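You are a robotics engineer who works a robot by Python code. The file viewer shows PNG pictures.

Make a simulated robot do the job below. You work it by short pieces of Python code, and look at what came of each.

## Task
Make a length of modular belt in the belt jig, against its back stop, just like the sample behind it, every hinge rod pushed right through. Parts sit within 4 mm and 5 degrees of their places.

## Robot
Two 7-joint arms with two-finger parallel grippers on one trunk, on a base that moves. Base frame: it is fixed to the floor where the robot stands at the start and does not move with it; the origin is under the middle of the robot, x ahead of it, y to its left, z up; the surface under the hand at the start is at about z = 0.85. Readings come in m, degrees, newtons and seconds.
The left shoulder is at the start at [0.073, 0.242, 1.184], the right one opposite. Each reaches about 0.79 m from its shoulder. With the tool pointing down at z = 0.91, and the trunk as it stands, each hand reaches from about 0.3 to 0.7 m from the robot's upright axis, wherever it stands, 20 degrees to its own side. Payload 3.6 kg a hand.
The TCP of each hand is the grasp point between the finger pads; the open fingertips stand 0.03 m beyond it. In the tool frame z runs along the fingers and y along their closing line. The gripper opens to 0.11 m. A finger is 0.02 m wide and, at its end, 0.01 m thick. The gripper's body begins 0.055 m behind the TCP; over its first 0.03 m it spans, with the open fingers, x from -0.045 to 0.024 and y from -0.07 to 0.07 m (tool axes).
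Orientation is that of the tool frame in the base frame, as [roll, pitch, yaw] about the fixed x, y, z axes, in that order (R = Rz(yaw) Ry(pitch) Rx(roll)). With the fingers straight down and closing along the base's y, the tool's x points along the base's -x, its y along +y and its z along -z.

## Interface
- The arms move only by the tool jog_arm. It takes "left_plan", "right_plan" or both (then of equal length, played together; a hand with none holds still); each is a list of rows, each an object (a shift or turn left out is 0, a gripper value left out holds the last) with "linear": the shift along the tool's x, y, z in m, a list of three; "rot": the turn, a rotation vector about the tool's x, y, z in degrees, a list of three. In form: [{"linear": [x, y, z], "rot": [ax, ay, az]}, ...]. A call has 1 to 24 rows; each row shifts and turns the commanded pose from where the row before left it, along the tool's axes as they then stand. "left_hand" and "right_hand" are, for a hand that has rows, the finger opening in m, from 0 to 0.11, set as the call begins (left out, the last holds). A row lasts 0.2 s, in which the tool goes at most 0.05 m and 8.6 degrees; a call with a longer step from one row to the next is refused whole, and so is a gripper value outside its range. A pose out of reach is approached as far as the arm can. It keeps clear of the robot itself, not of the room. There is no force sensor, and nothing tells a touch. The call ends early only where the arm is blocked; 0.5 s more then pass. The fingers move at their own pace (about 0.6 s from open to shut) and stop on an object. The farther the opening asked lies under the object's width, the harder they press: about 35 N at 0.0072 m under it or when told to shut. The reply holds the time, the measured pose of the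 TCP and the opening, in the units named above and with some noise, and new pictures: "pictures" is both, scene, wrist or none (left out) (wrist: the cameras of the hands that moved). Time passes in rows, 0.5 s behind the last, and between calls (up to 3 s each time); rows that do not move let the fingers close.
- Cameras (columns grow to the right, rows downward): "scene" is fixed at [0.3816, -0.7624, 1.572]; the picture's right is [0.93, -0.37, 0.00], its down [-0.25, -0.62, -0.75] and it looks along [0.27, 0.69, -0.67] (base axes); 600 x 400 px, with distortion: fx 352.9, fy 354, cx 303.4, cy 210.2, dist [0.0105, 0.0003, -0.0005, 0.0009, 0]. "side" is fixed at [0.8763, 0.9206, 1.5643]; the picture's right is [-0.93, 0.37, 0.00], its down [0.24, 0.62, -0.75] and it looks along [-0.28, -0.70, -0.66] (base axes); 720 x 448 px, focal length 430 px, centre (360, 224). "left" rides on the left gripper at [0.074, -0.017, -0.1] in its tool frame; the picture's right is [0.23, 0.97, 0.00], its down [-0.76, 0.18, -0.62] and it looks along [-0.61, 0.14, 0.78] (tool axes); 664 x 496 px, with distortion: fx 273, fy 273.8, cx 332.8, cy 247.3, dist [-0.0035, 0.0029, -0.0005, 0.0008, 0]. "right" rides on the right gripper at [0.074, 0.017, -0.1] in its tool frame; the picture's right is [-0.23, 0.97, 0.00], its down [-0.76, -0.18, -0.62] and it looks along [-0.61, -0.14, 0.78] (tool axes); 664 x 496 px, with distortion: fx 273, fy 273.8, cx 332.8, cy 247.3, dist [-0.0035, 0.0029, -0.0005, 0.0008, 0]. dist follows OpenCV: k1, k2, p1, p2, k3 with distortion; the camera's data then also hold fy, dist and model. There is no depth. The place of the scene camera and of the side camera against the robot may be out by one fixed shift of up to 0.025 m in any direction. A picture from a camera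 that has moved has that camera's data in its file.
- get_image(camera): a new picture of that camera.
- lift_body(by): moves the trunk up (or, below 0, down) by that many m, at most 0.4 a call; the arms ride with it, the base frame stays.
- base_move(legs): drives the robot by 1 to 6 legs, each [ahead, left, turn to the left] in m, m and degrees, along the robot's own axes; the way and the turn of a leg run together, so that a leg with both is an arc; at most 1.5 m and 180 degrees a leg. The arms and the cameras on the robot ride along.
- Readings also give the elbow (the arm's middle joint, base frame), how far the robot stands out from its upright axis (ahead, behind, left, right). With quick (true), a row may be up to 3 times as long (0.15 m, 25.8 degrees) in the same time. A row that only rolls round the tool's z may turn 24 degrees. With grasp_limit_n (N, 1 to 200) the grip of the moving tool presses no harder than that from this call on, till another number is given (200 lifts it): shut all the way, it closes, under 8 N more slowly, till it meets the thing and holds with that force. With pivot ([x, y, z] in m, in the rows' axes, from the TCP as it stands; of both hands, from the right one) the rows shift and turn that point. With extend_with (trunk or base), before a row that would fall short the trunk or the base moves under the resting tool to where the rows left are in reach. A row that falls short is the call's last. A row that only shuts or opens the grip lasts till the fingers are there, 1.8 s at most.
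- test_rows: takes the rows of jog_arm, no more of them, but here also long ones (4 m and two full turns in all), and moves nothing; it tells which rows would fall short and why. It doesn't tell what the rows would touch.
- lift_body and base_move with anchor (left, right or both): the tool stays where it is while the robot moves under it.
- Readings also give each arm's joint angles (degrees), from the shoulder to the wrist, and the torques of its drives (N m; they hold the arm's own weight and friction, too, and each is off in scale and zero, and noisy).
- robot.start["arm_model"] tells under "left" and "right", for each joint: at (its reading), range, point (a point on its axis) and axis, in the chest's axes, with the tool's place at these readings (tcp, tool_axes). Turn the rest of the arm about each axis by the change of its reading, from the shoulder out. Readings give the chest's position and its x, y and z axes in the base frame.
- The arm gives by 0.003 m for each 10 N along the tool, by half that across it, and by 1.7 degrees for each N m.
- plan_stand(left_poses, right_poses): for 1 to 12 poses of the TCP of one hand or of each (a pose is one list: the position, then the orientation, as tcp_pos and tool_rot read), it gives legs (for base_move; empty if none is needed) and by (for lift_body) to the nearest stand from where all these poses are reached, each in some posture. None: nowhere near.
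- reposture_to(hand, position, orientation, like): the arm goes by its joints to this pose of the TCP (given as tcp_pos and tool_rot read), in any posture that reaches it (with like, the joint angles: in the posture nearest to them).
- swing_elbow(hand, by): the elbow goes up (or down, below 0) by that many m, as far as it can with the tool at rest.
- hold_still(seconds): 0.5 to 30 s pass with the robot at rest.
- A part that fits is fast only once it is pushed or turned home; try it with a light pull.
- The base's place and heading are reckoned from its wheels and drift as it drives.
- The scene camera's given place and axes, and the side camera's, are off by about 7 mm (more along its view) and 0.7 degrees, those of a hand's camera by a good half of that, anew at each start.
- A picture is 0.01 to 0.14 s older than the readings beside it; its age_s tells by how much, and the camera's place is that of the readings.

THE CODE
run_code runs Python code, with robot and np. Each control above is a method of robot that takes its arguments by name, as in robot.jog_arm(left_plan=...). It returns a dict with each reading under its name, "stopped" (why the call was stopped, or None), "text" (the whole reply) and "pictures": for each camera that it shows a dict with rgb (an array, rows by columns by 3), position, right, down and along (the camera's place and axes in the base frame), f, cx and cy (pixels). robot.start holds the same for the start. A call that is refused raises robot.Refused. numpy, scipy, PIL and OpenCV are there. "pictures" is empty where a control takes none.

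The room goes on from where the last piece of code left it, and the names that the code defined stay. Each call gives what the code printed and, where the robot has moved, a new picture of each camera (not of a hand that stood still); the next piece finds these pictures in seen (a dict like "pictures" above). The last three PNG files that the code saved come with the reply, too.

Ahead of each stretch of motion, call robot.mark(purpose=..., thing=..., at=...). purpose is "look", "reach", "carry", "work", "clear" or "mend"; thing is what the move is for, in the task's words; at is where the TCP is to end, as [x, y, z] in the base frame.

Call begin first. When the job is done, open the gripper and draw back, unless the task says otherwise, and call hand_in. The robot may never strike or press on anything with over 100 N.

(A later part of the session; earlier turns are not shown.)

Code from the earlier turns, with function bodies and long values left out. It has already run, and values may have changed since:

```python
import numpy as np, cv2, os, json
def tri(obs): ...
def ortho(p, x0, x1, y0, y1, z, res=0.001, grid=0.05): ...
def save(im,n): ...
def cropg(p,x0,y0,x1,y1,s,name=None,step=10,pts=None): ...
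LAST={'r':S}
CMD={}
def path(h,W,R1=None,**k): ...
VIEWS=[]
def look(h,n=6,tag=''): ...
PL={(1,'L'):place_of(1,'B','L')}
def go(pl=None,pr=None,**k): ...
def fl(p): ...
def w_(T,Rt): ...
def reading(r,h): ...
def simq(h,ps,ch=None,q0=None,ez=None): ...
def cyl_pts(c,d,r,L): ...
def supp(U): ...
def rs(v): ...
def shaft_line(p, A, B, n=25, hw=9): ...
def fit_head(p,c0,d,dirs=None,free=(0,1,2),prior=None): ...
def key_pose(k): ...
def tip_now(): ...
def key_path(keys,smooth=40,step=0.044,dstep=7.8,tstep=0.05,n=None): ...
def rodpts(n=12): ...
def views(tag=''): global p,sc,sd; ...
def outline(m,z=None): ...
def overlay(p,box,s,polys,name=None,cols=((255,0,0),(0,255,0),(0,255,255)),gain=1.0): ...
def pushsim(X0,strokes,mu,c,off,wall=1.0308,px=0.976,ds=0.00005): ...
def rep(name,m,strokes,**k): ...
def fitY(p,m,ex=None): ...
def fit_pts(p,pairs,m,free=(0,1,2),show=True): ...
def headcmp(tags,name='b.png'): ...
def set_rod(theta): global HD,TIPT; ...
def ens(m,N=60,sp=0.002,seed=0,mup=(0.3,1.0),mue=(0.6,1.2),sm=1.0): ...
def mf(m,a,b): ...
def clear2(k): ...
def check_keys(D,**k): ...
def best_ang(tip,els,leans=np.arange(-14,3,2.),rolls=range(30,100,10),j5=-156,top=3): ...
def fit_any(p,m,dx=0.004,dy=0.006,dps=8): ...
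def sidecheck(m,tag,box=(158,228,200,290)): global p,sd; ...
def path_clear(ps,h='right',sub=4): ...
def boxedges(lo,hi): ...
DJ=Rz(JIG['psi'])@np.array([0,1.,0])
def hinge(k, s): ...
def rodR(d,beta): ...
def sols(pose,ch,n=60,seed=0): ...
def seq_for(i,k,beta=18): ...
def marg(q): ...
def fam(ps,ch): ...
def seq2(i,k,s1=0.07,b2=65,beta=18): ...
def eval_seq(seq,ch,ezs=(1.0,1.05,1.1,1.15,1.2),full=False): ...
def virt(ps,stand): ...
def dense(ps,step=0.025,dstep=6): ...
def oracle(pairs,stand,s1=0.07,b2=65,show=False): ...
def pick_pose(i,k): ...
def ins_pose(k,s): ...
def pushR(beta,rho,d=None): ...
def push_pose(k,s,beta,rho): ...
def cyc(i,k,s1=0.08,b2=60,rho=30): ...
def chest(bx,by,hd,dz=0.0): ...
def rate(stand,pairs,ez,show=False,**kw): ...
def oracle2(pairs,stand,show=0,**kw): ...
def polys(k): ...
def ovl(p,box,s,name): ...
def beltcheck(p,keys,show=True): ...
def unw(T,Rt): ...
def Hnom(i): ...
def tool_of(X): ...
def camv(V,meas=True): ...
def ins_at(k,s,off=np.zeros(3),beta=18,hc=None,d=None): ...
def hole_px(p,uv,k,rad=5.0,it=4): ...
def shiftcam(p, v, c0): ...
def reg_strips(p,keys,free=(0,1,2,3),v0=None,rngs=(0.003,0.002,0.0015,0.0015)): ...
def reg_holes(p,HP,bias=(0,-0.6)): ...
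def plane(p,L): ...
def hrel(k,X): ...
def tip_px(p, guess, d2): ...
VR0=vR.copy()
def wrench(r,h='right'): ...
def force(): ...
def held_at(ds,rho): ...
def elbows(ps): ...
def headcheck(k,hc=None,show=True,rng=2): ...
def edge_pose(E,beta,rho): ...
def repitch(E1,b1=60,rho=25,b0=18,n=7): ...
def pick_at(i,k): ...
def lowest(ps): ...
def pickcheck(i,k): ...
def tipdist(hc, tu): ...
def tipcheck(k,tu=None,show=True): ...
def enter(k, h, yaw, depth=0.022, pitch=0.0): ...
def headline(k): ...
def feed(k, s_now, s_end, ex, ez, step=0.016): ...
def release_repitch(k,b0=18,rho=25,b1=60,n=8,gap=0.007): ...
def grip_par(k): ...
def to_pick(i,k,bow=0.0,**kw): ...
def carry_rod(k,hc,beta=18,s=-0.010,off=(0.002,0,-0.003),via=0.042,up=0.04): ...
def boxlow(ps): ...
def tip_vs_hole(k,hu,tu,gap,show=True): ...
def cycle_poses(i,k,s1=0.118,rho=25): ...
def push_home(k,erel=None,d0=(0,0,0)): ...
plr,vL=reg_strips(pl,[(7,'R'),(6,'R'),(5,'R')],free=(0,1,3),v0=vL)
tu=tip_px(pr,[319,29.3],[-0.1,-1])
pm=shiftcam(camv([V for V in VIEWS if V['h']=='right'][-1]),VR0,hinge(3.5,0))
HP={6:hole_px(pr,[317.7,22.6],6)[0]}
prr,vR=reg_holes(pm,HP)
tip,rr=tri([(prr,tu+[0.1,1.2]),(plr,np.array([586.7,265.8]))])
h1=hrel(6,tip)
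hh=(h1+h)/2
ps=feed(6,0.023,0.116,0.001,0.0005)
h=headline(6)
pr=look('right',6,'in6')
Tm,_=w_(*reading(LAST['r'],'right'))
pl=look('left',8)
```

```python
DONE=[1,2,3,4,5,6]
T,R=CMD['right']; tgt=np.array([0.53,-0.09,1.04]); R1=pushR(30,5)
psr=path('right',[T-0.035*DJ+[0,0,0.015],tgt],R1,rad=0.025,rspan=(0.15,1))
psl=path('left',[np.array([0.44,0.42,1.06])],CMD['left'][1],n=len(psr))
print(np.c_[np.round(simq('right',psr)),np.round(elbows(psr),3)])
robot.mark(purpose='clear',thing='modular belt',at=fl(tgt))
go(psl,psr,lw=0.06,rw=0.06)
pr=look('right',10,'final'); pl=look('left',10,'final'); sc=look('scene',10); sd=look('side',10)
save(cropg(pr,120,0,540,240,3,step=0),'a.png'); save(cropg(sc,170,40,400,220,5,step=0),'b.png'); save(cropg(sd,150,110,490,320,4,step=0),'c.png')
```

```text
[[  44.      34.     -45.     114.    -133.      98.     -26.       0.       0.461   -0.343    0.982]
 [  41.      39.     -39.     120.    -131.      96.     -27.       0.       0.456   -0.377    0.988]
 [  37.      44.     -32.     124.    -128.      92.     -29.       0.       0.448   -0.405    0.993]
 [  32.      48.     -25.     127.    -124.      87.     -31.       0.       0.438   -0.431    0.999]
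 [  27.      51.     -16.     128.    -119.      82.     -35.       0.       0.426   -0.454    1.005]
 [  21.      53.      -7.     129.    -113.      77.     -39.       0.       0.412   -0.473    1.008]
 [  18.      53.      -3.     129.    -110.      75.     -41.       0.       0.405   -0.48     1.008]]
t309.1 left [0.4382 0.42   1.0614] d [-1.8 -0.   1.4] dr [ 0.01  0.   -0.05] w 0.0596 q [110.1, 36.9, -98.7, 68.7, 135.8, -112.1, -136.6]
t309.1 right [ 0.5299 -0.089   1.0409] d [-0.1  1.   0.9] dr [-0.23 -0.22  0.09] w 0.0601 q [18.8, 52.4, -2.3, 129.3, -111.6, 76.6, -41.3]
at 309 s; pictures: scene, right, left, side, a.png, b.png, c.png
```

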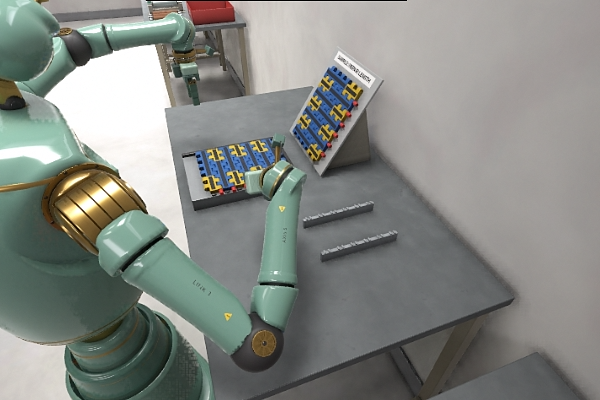

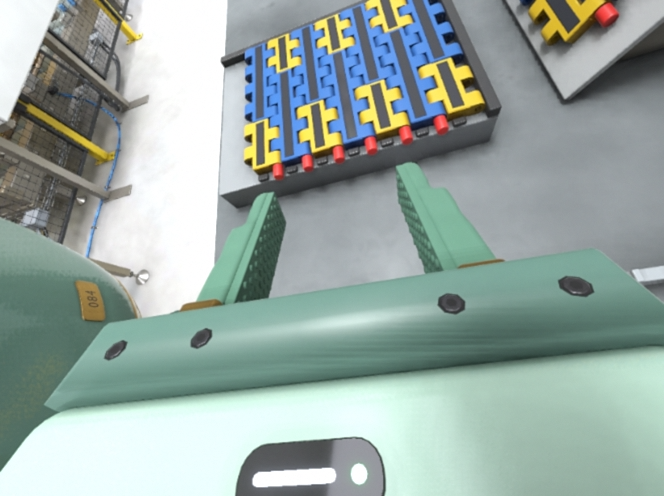

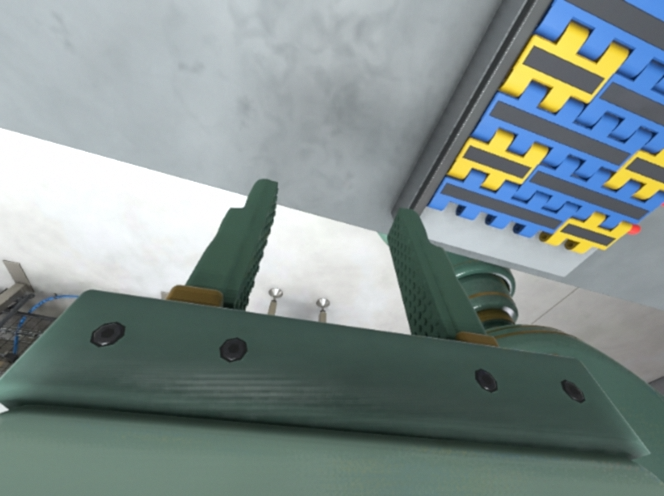

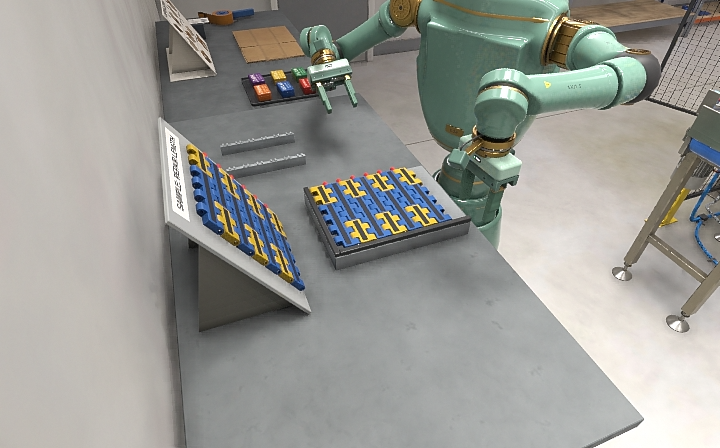

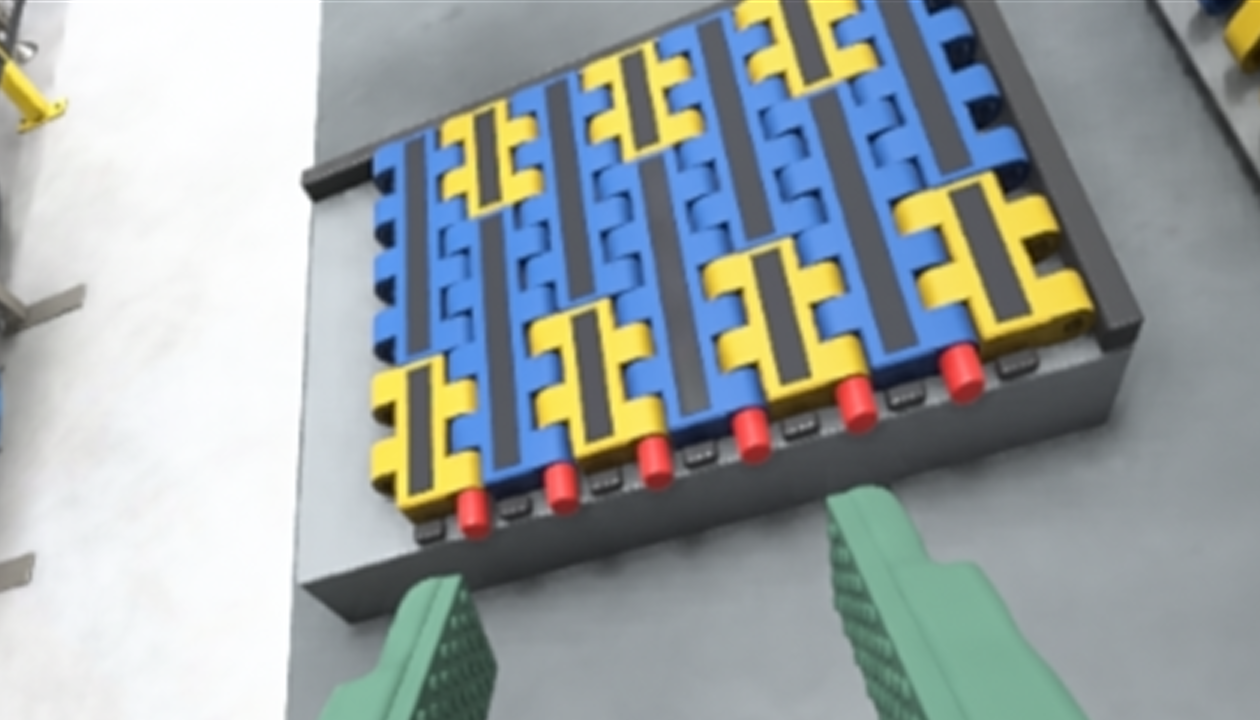

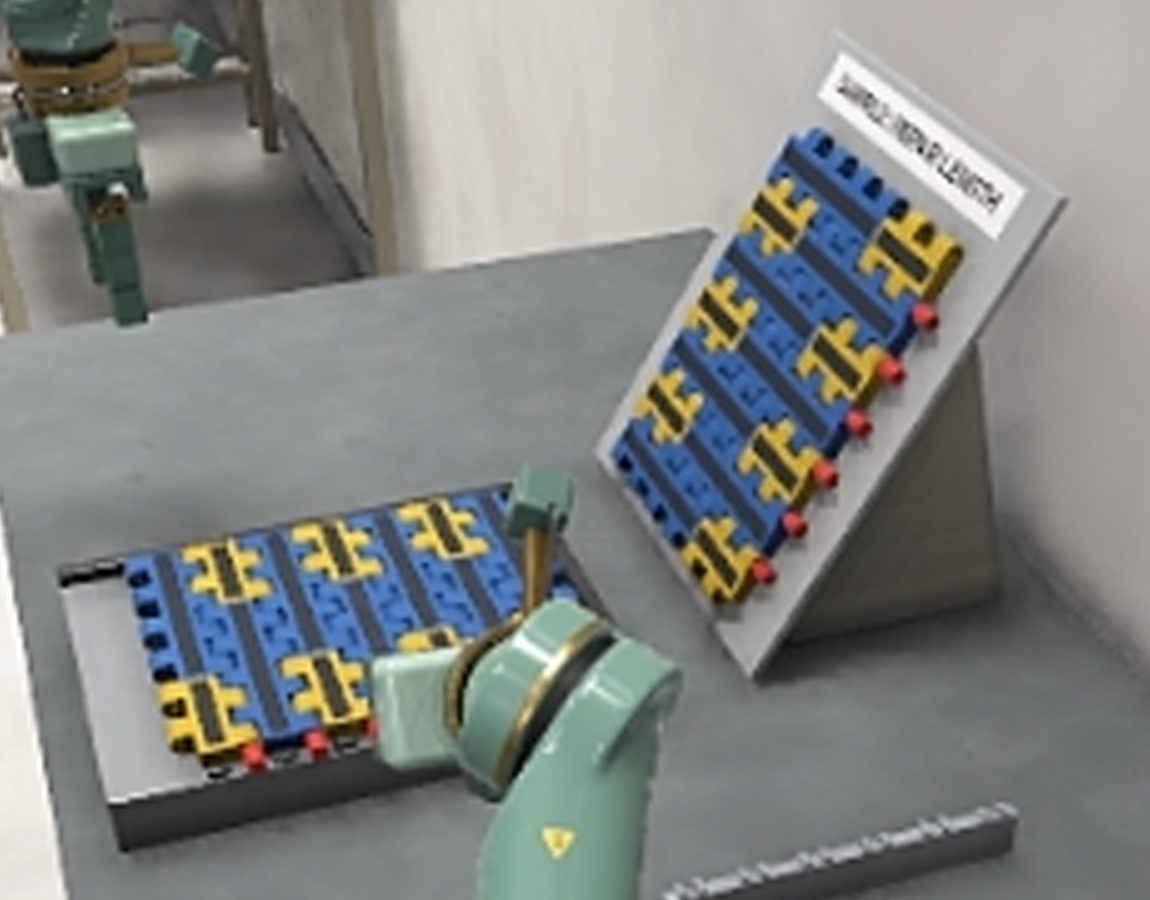

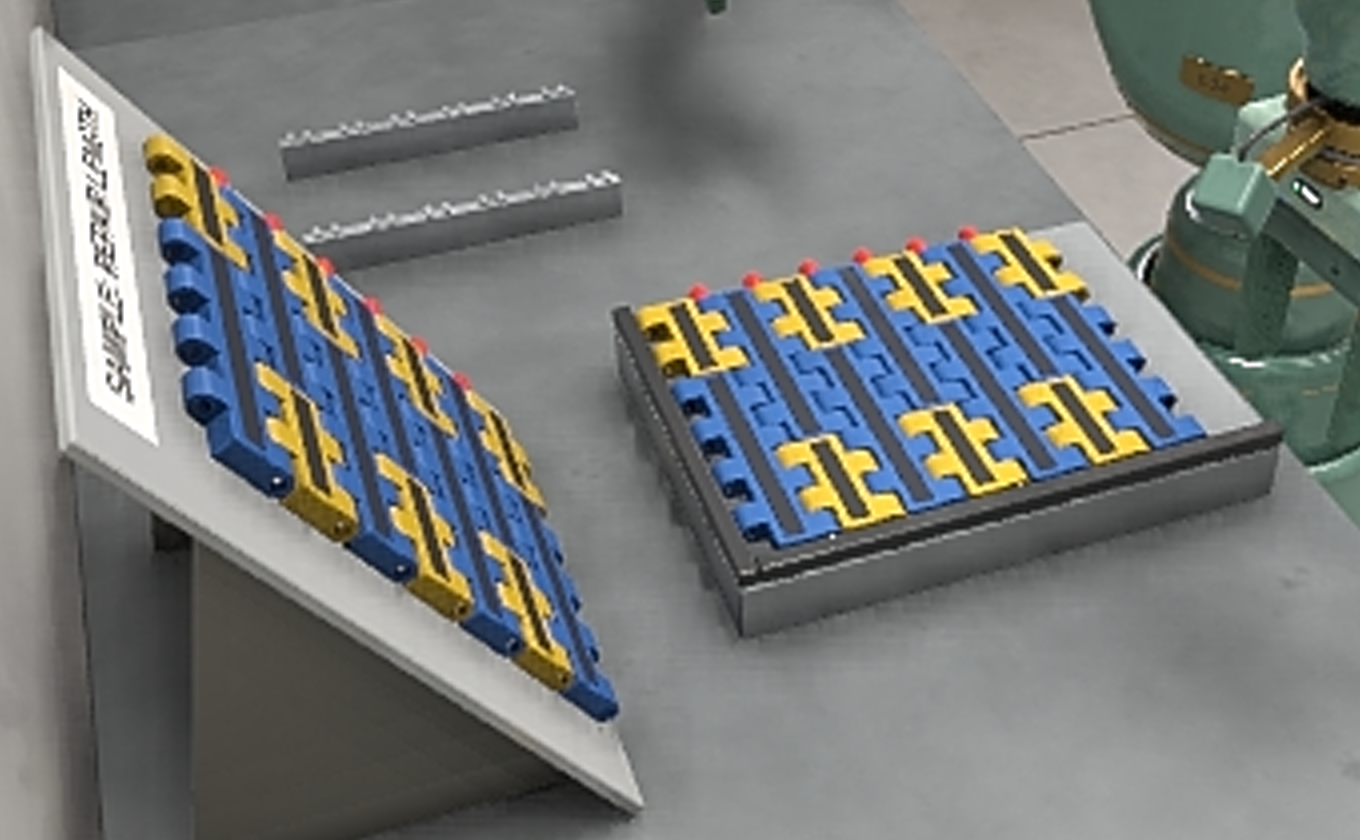

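```python
pm=camv([V for V in VIEWS if V['h']=='right'][-1])
keys=[(k,'R') for k in range(1,8)]+[(k,'L') for k in range(3,8)]
v,out=beltcheck(pm,keys)
prr=shiftcam(pm,v,np.array([PL[keys[0]]['x'],PL[keys[0]]['y'],0]))
for k in range(1,7):
    c,e=fit_head(prr,hinge(k,-0.0075),DJ,free=(0,1)); print('hinge',k,'head centre',hrel(k,c),'(flush = -7.5) face offset %.1f'%(out[(k+1,'R')][1]*1000),'%.2f'%e)
save(ortho(prr,0.37,0.71,0.04,0.33,0.9071,0.0003,0),'a.png')
save(cropg(pm,400,0,664,150,4.5,step=0),'b.png')
```

```text
group [-1.07  2.86 -2.61] 0.27 n[66, 118, 66, 115, 66, 116, 66, 125, 66, 125, 66, 127] ends[22, 24, 22, 21, 22, 22, 22, 31, 22, 31, 22, 33] rms0.14
   (1, 'R') [-0.28 -1.14] 0.09 n[66] ends[22] rms0.09
   (2, 'R') [-0.1  0.3] 0.12 n[117] ends[23] rms0.08
   (3, 'R') [ 0.23 -0.27] 0.11 n[66] ends[22] rms0.10
   (4, 'R') [ 0.34 -0.27] 0.12 n[115] ends[21] rms0.07
   (5, 'R') [ 0.31 -0.06] 0.26 n[66] ends[22] rms0.10
   (6, 'R') [-0.25  0.42] 0.04 n[116] ends[22] rms0.08
   (7, 'R') [-0.17 -0.  ] -0.15 n[66] ends[22] rms0.09
   (3, 'L') [-0.05  0.11] 0.14 n[125] ends[31] rms0.06
   (4, 'L') [ 0.06 -0.1 ] 0.13 n[66] ends[22] rms0.08
   (5, 'L') [0.14 0.39] 0.22 n[124] ends[30] rms0.06
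   (6, 'L') [-0.06  0.53] 0.23 n[66] ends[22] rms0.09
   (7, 'L') [-0.17  0.38] 0.03 n[127] ends[33] rms0.06
hinge 1 head centre [-0.79 -8.59  0.  ] (flush = -7.5) face offset 0.3 0.28
hinge 2 head centre [-12.57  21.84   0.  ] (flush = -7.5) face offset -0.3 19.35
hinge 3 head centre [-0.14 -9.38  0.  ] (flush = -7.5) face offset -0.3 0.25
hinge 4 head centre [-15.51  24.78   0.  ] (flush = -7.5) face offset -0.1 19.32
hinge 5 head centre [ 0.28 -8.48  0.  ] (flush = -7.5) face offset 0.4 0.28
hinge 6 head centre [-15.88  25.78   0.  ] (flush = -7.5) face offset -0.0 17.82
at 309 s; pictures: a.png, b.png
```

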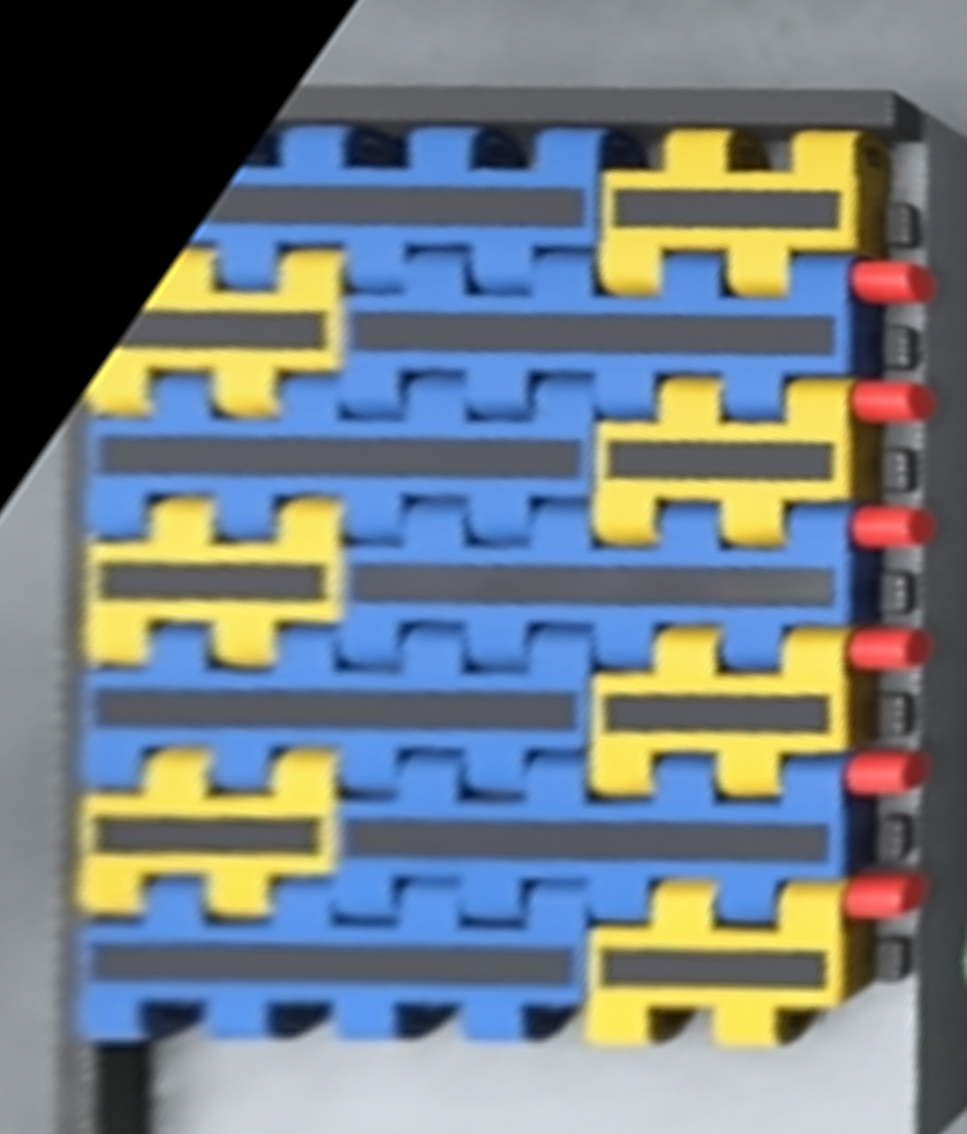

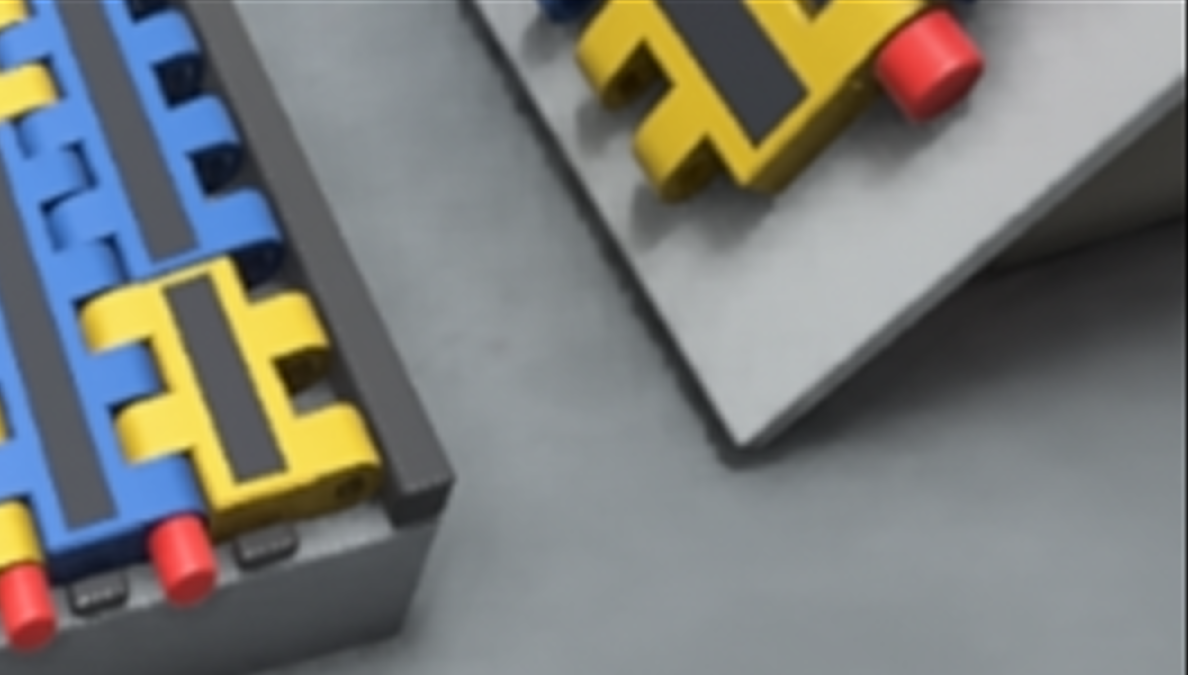

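Request:
hand_in()

```text
Handed in.
```

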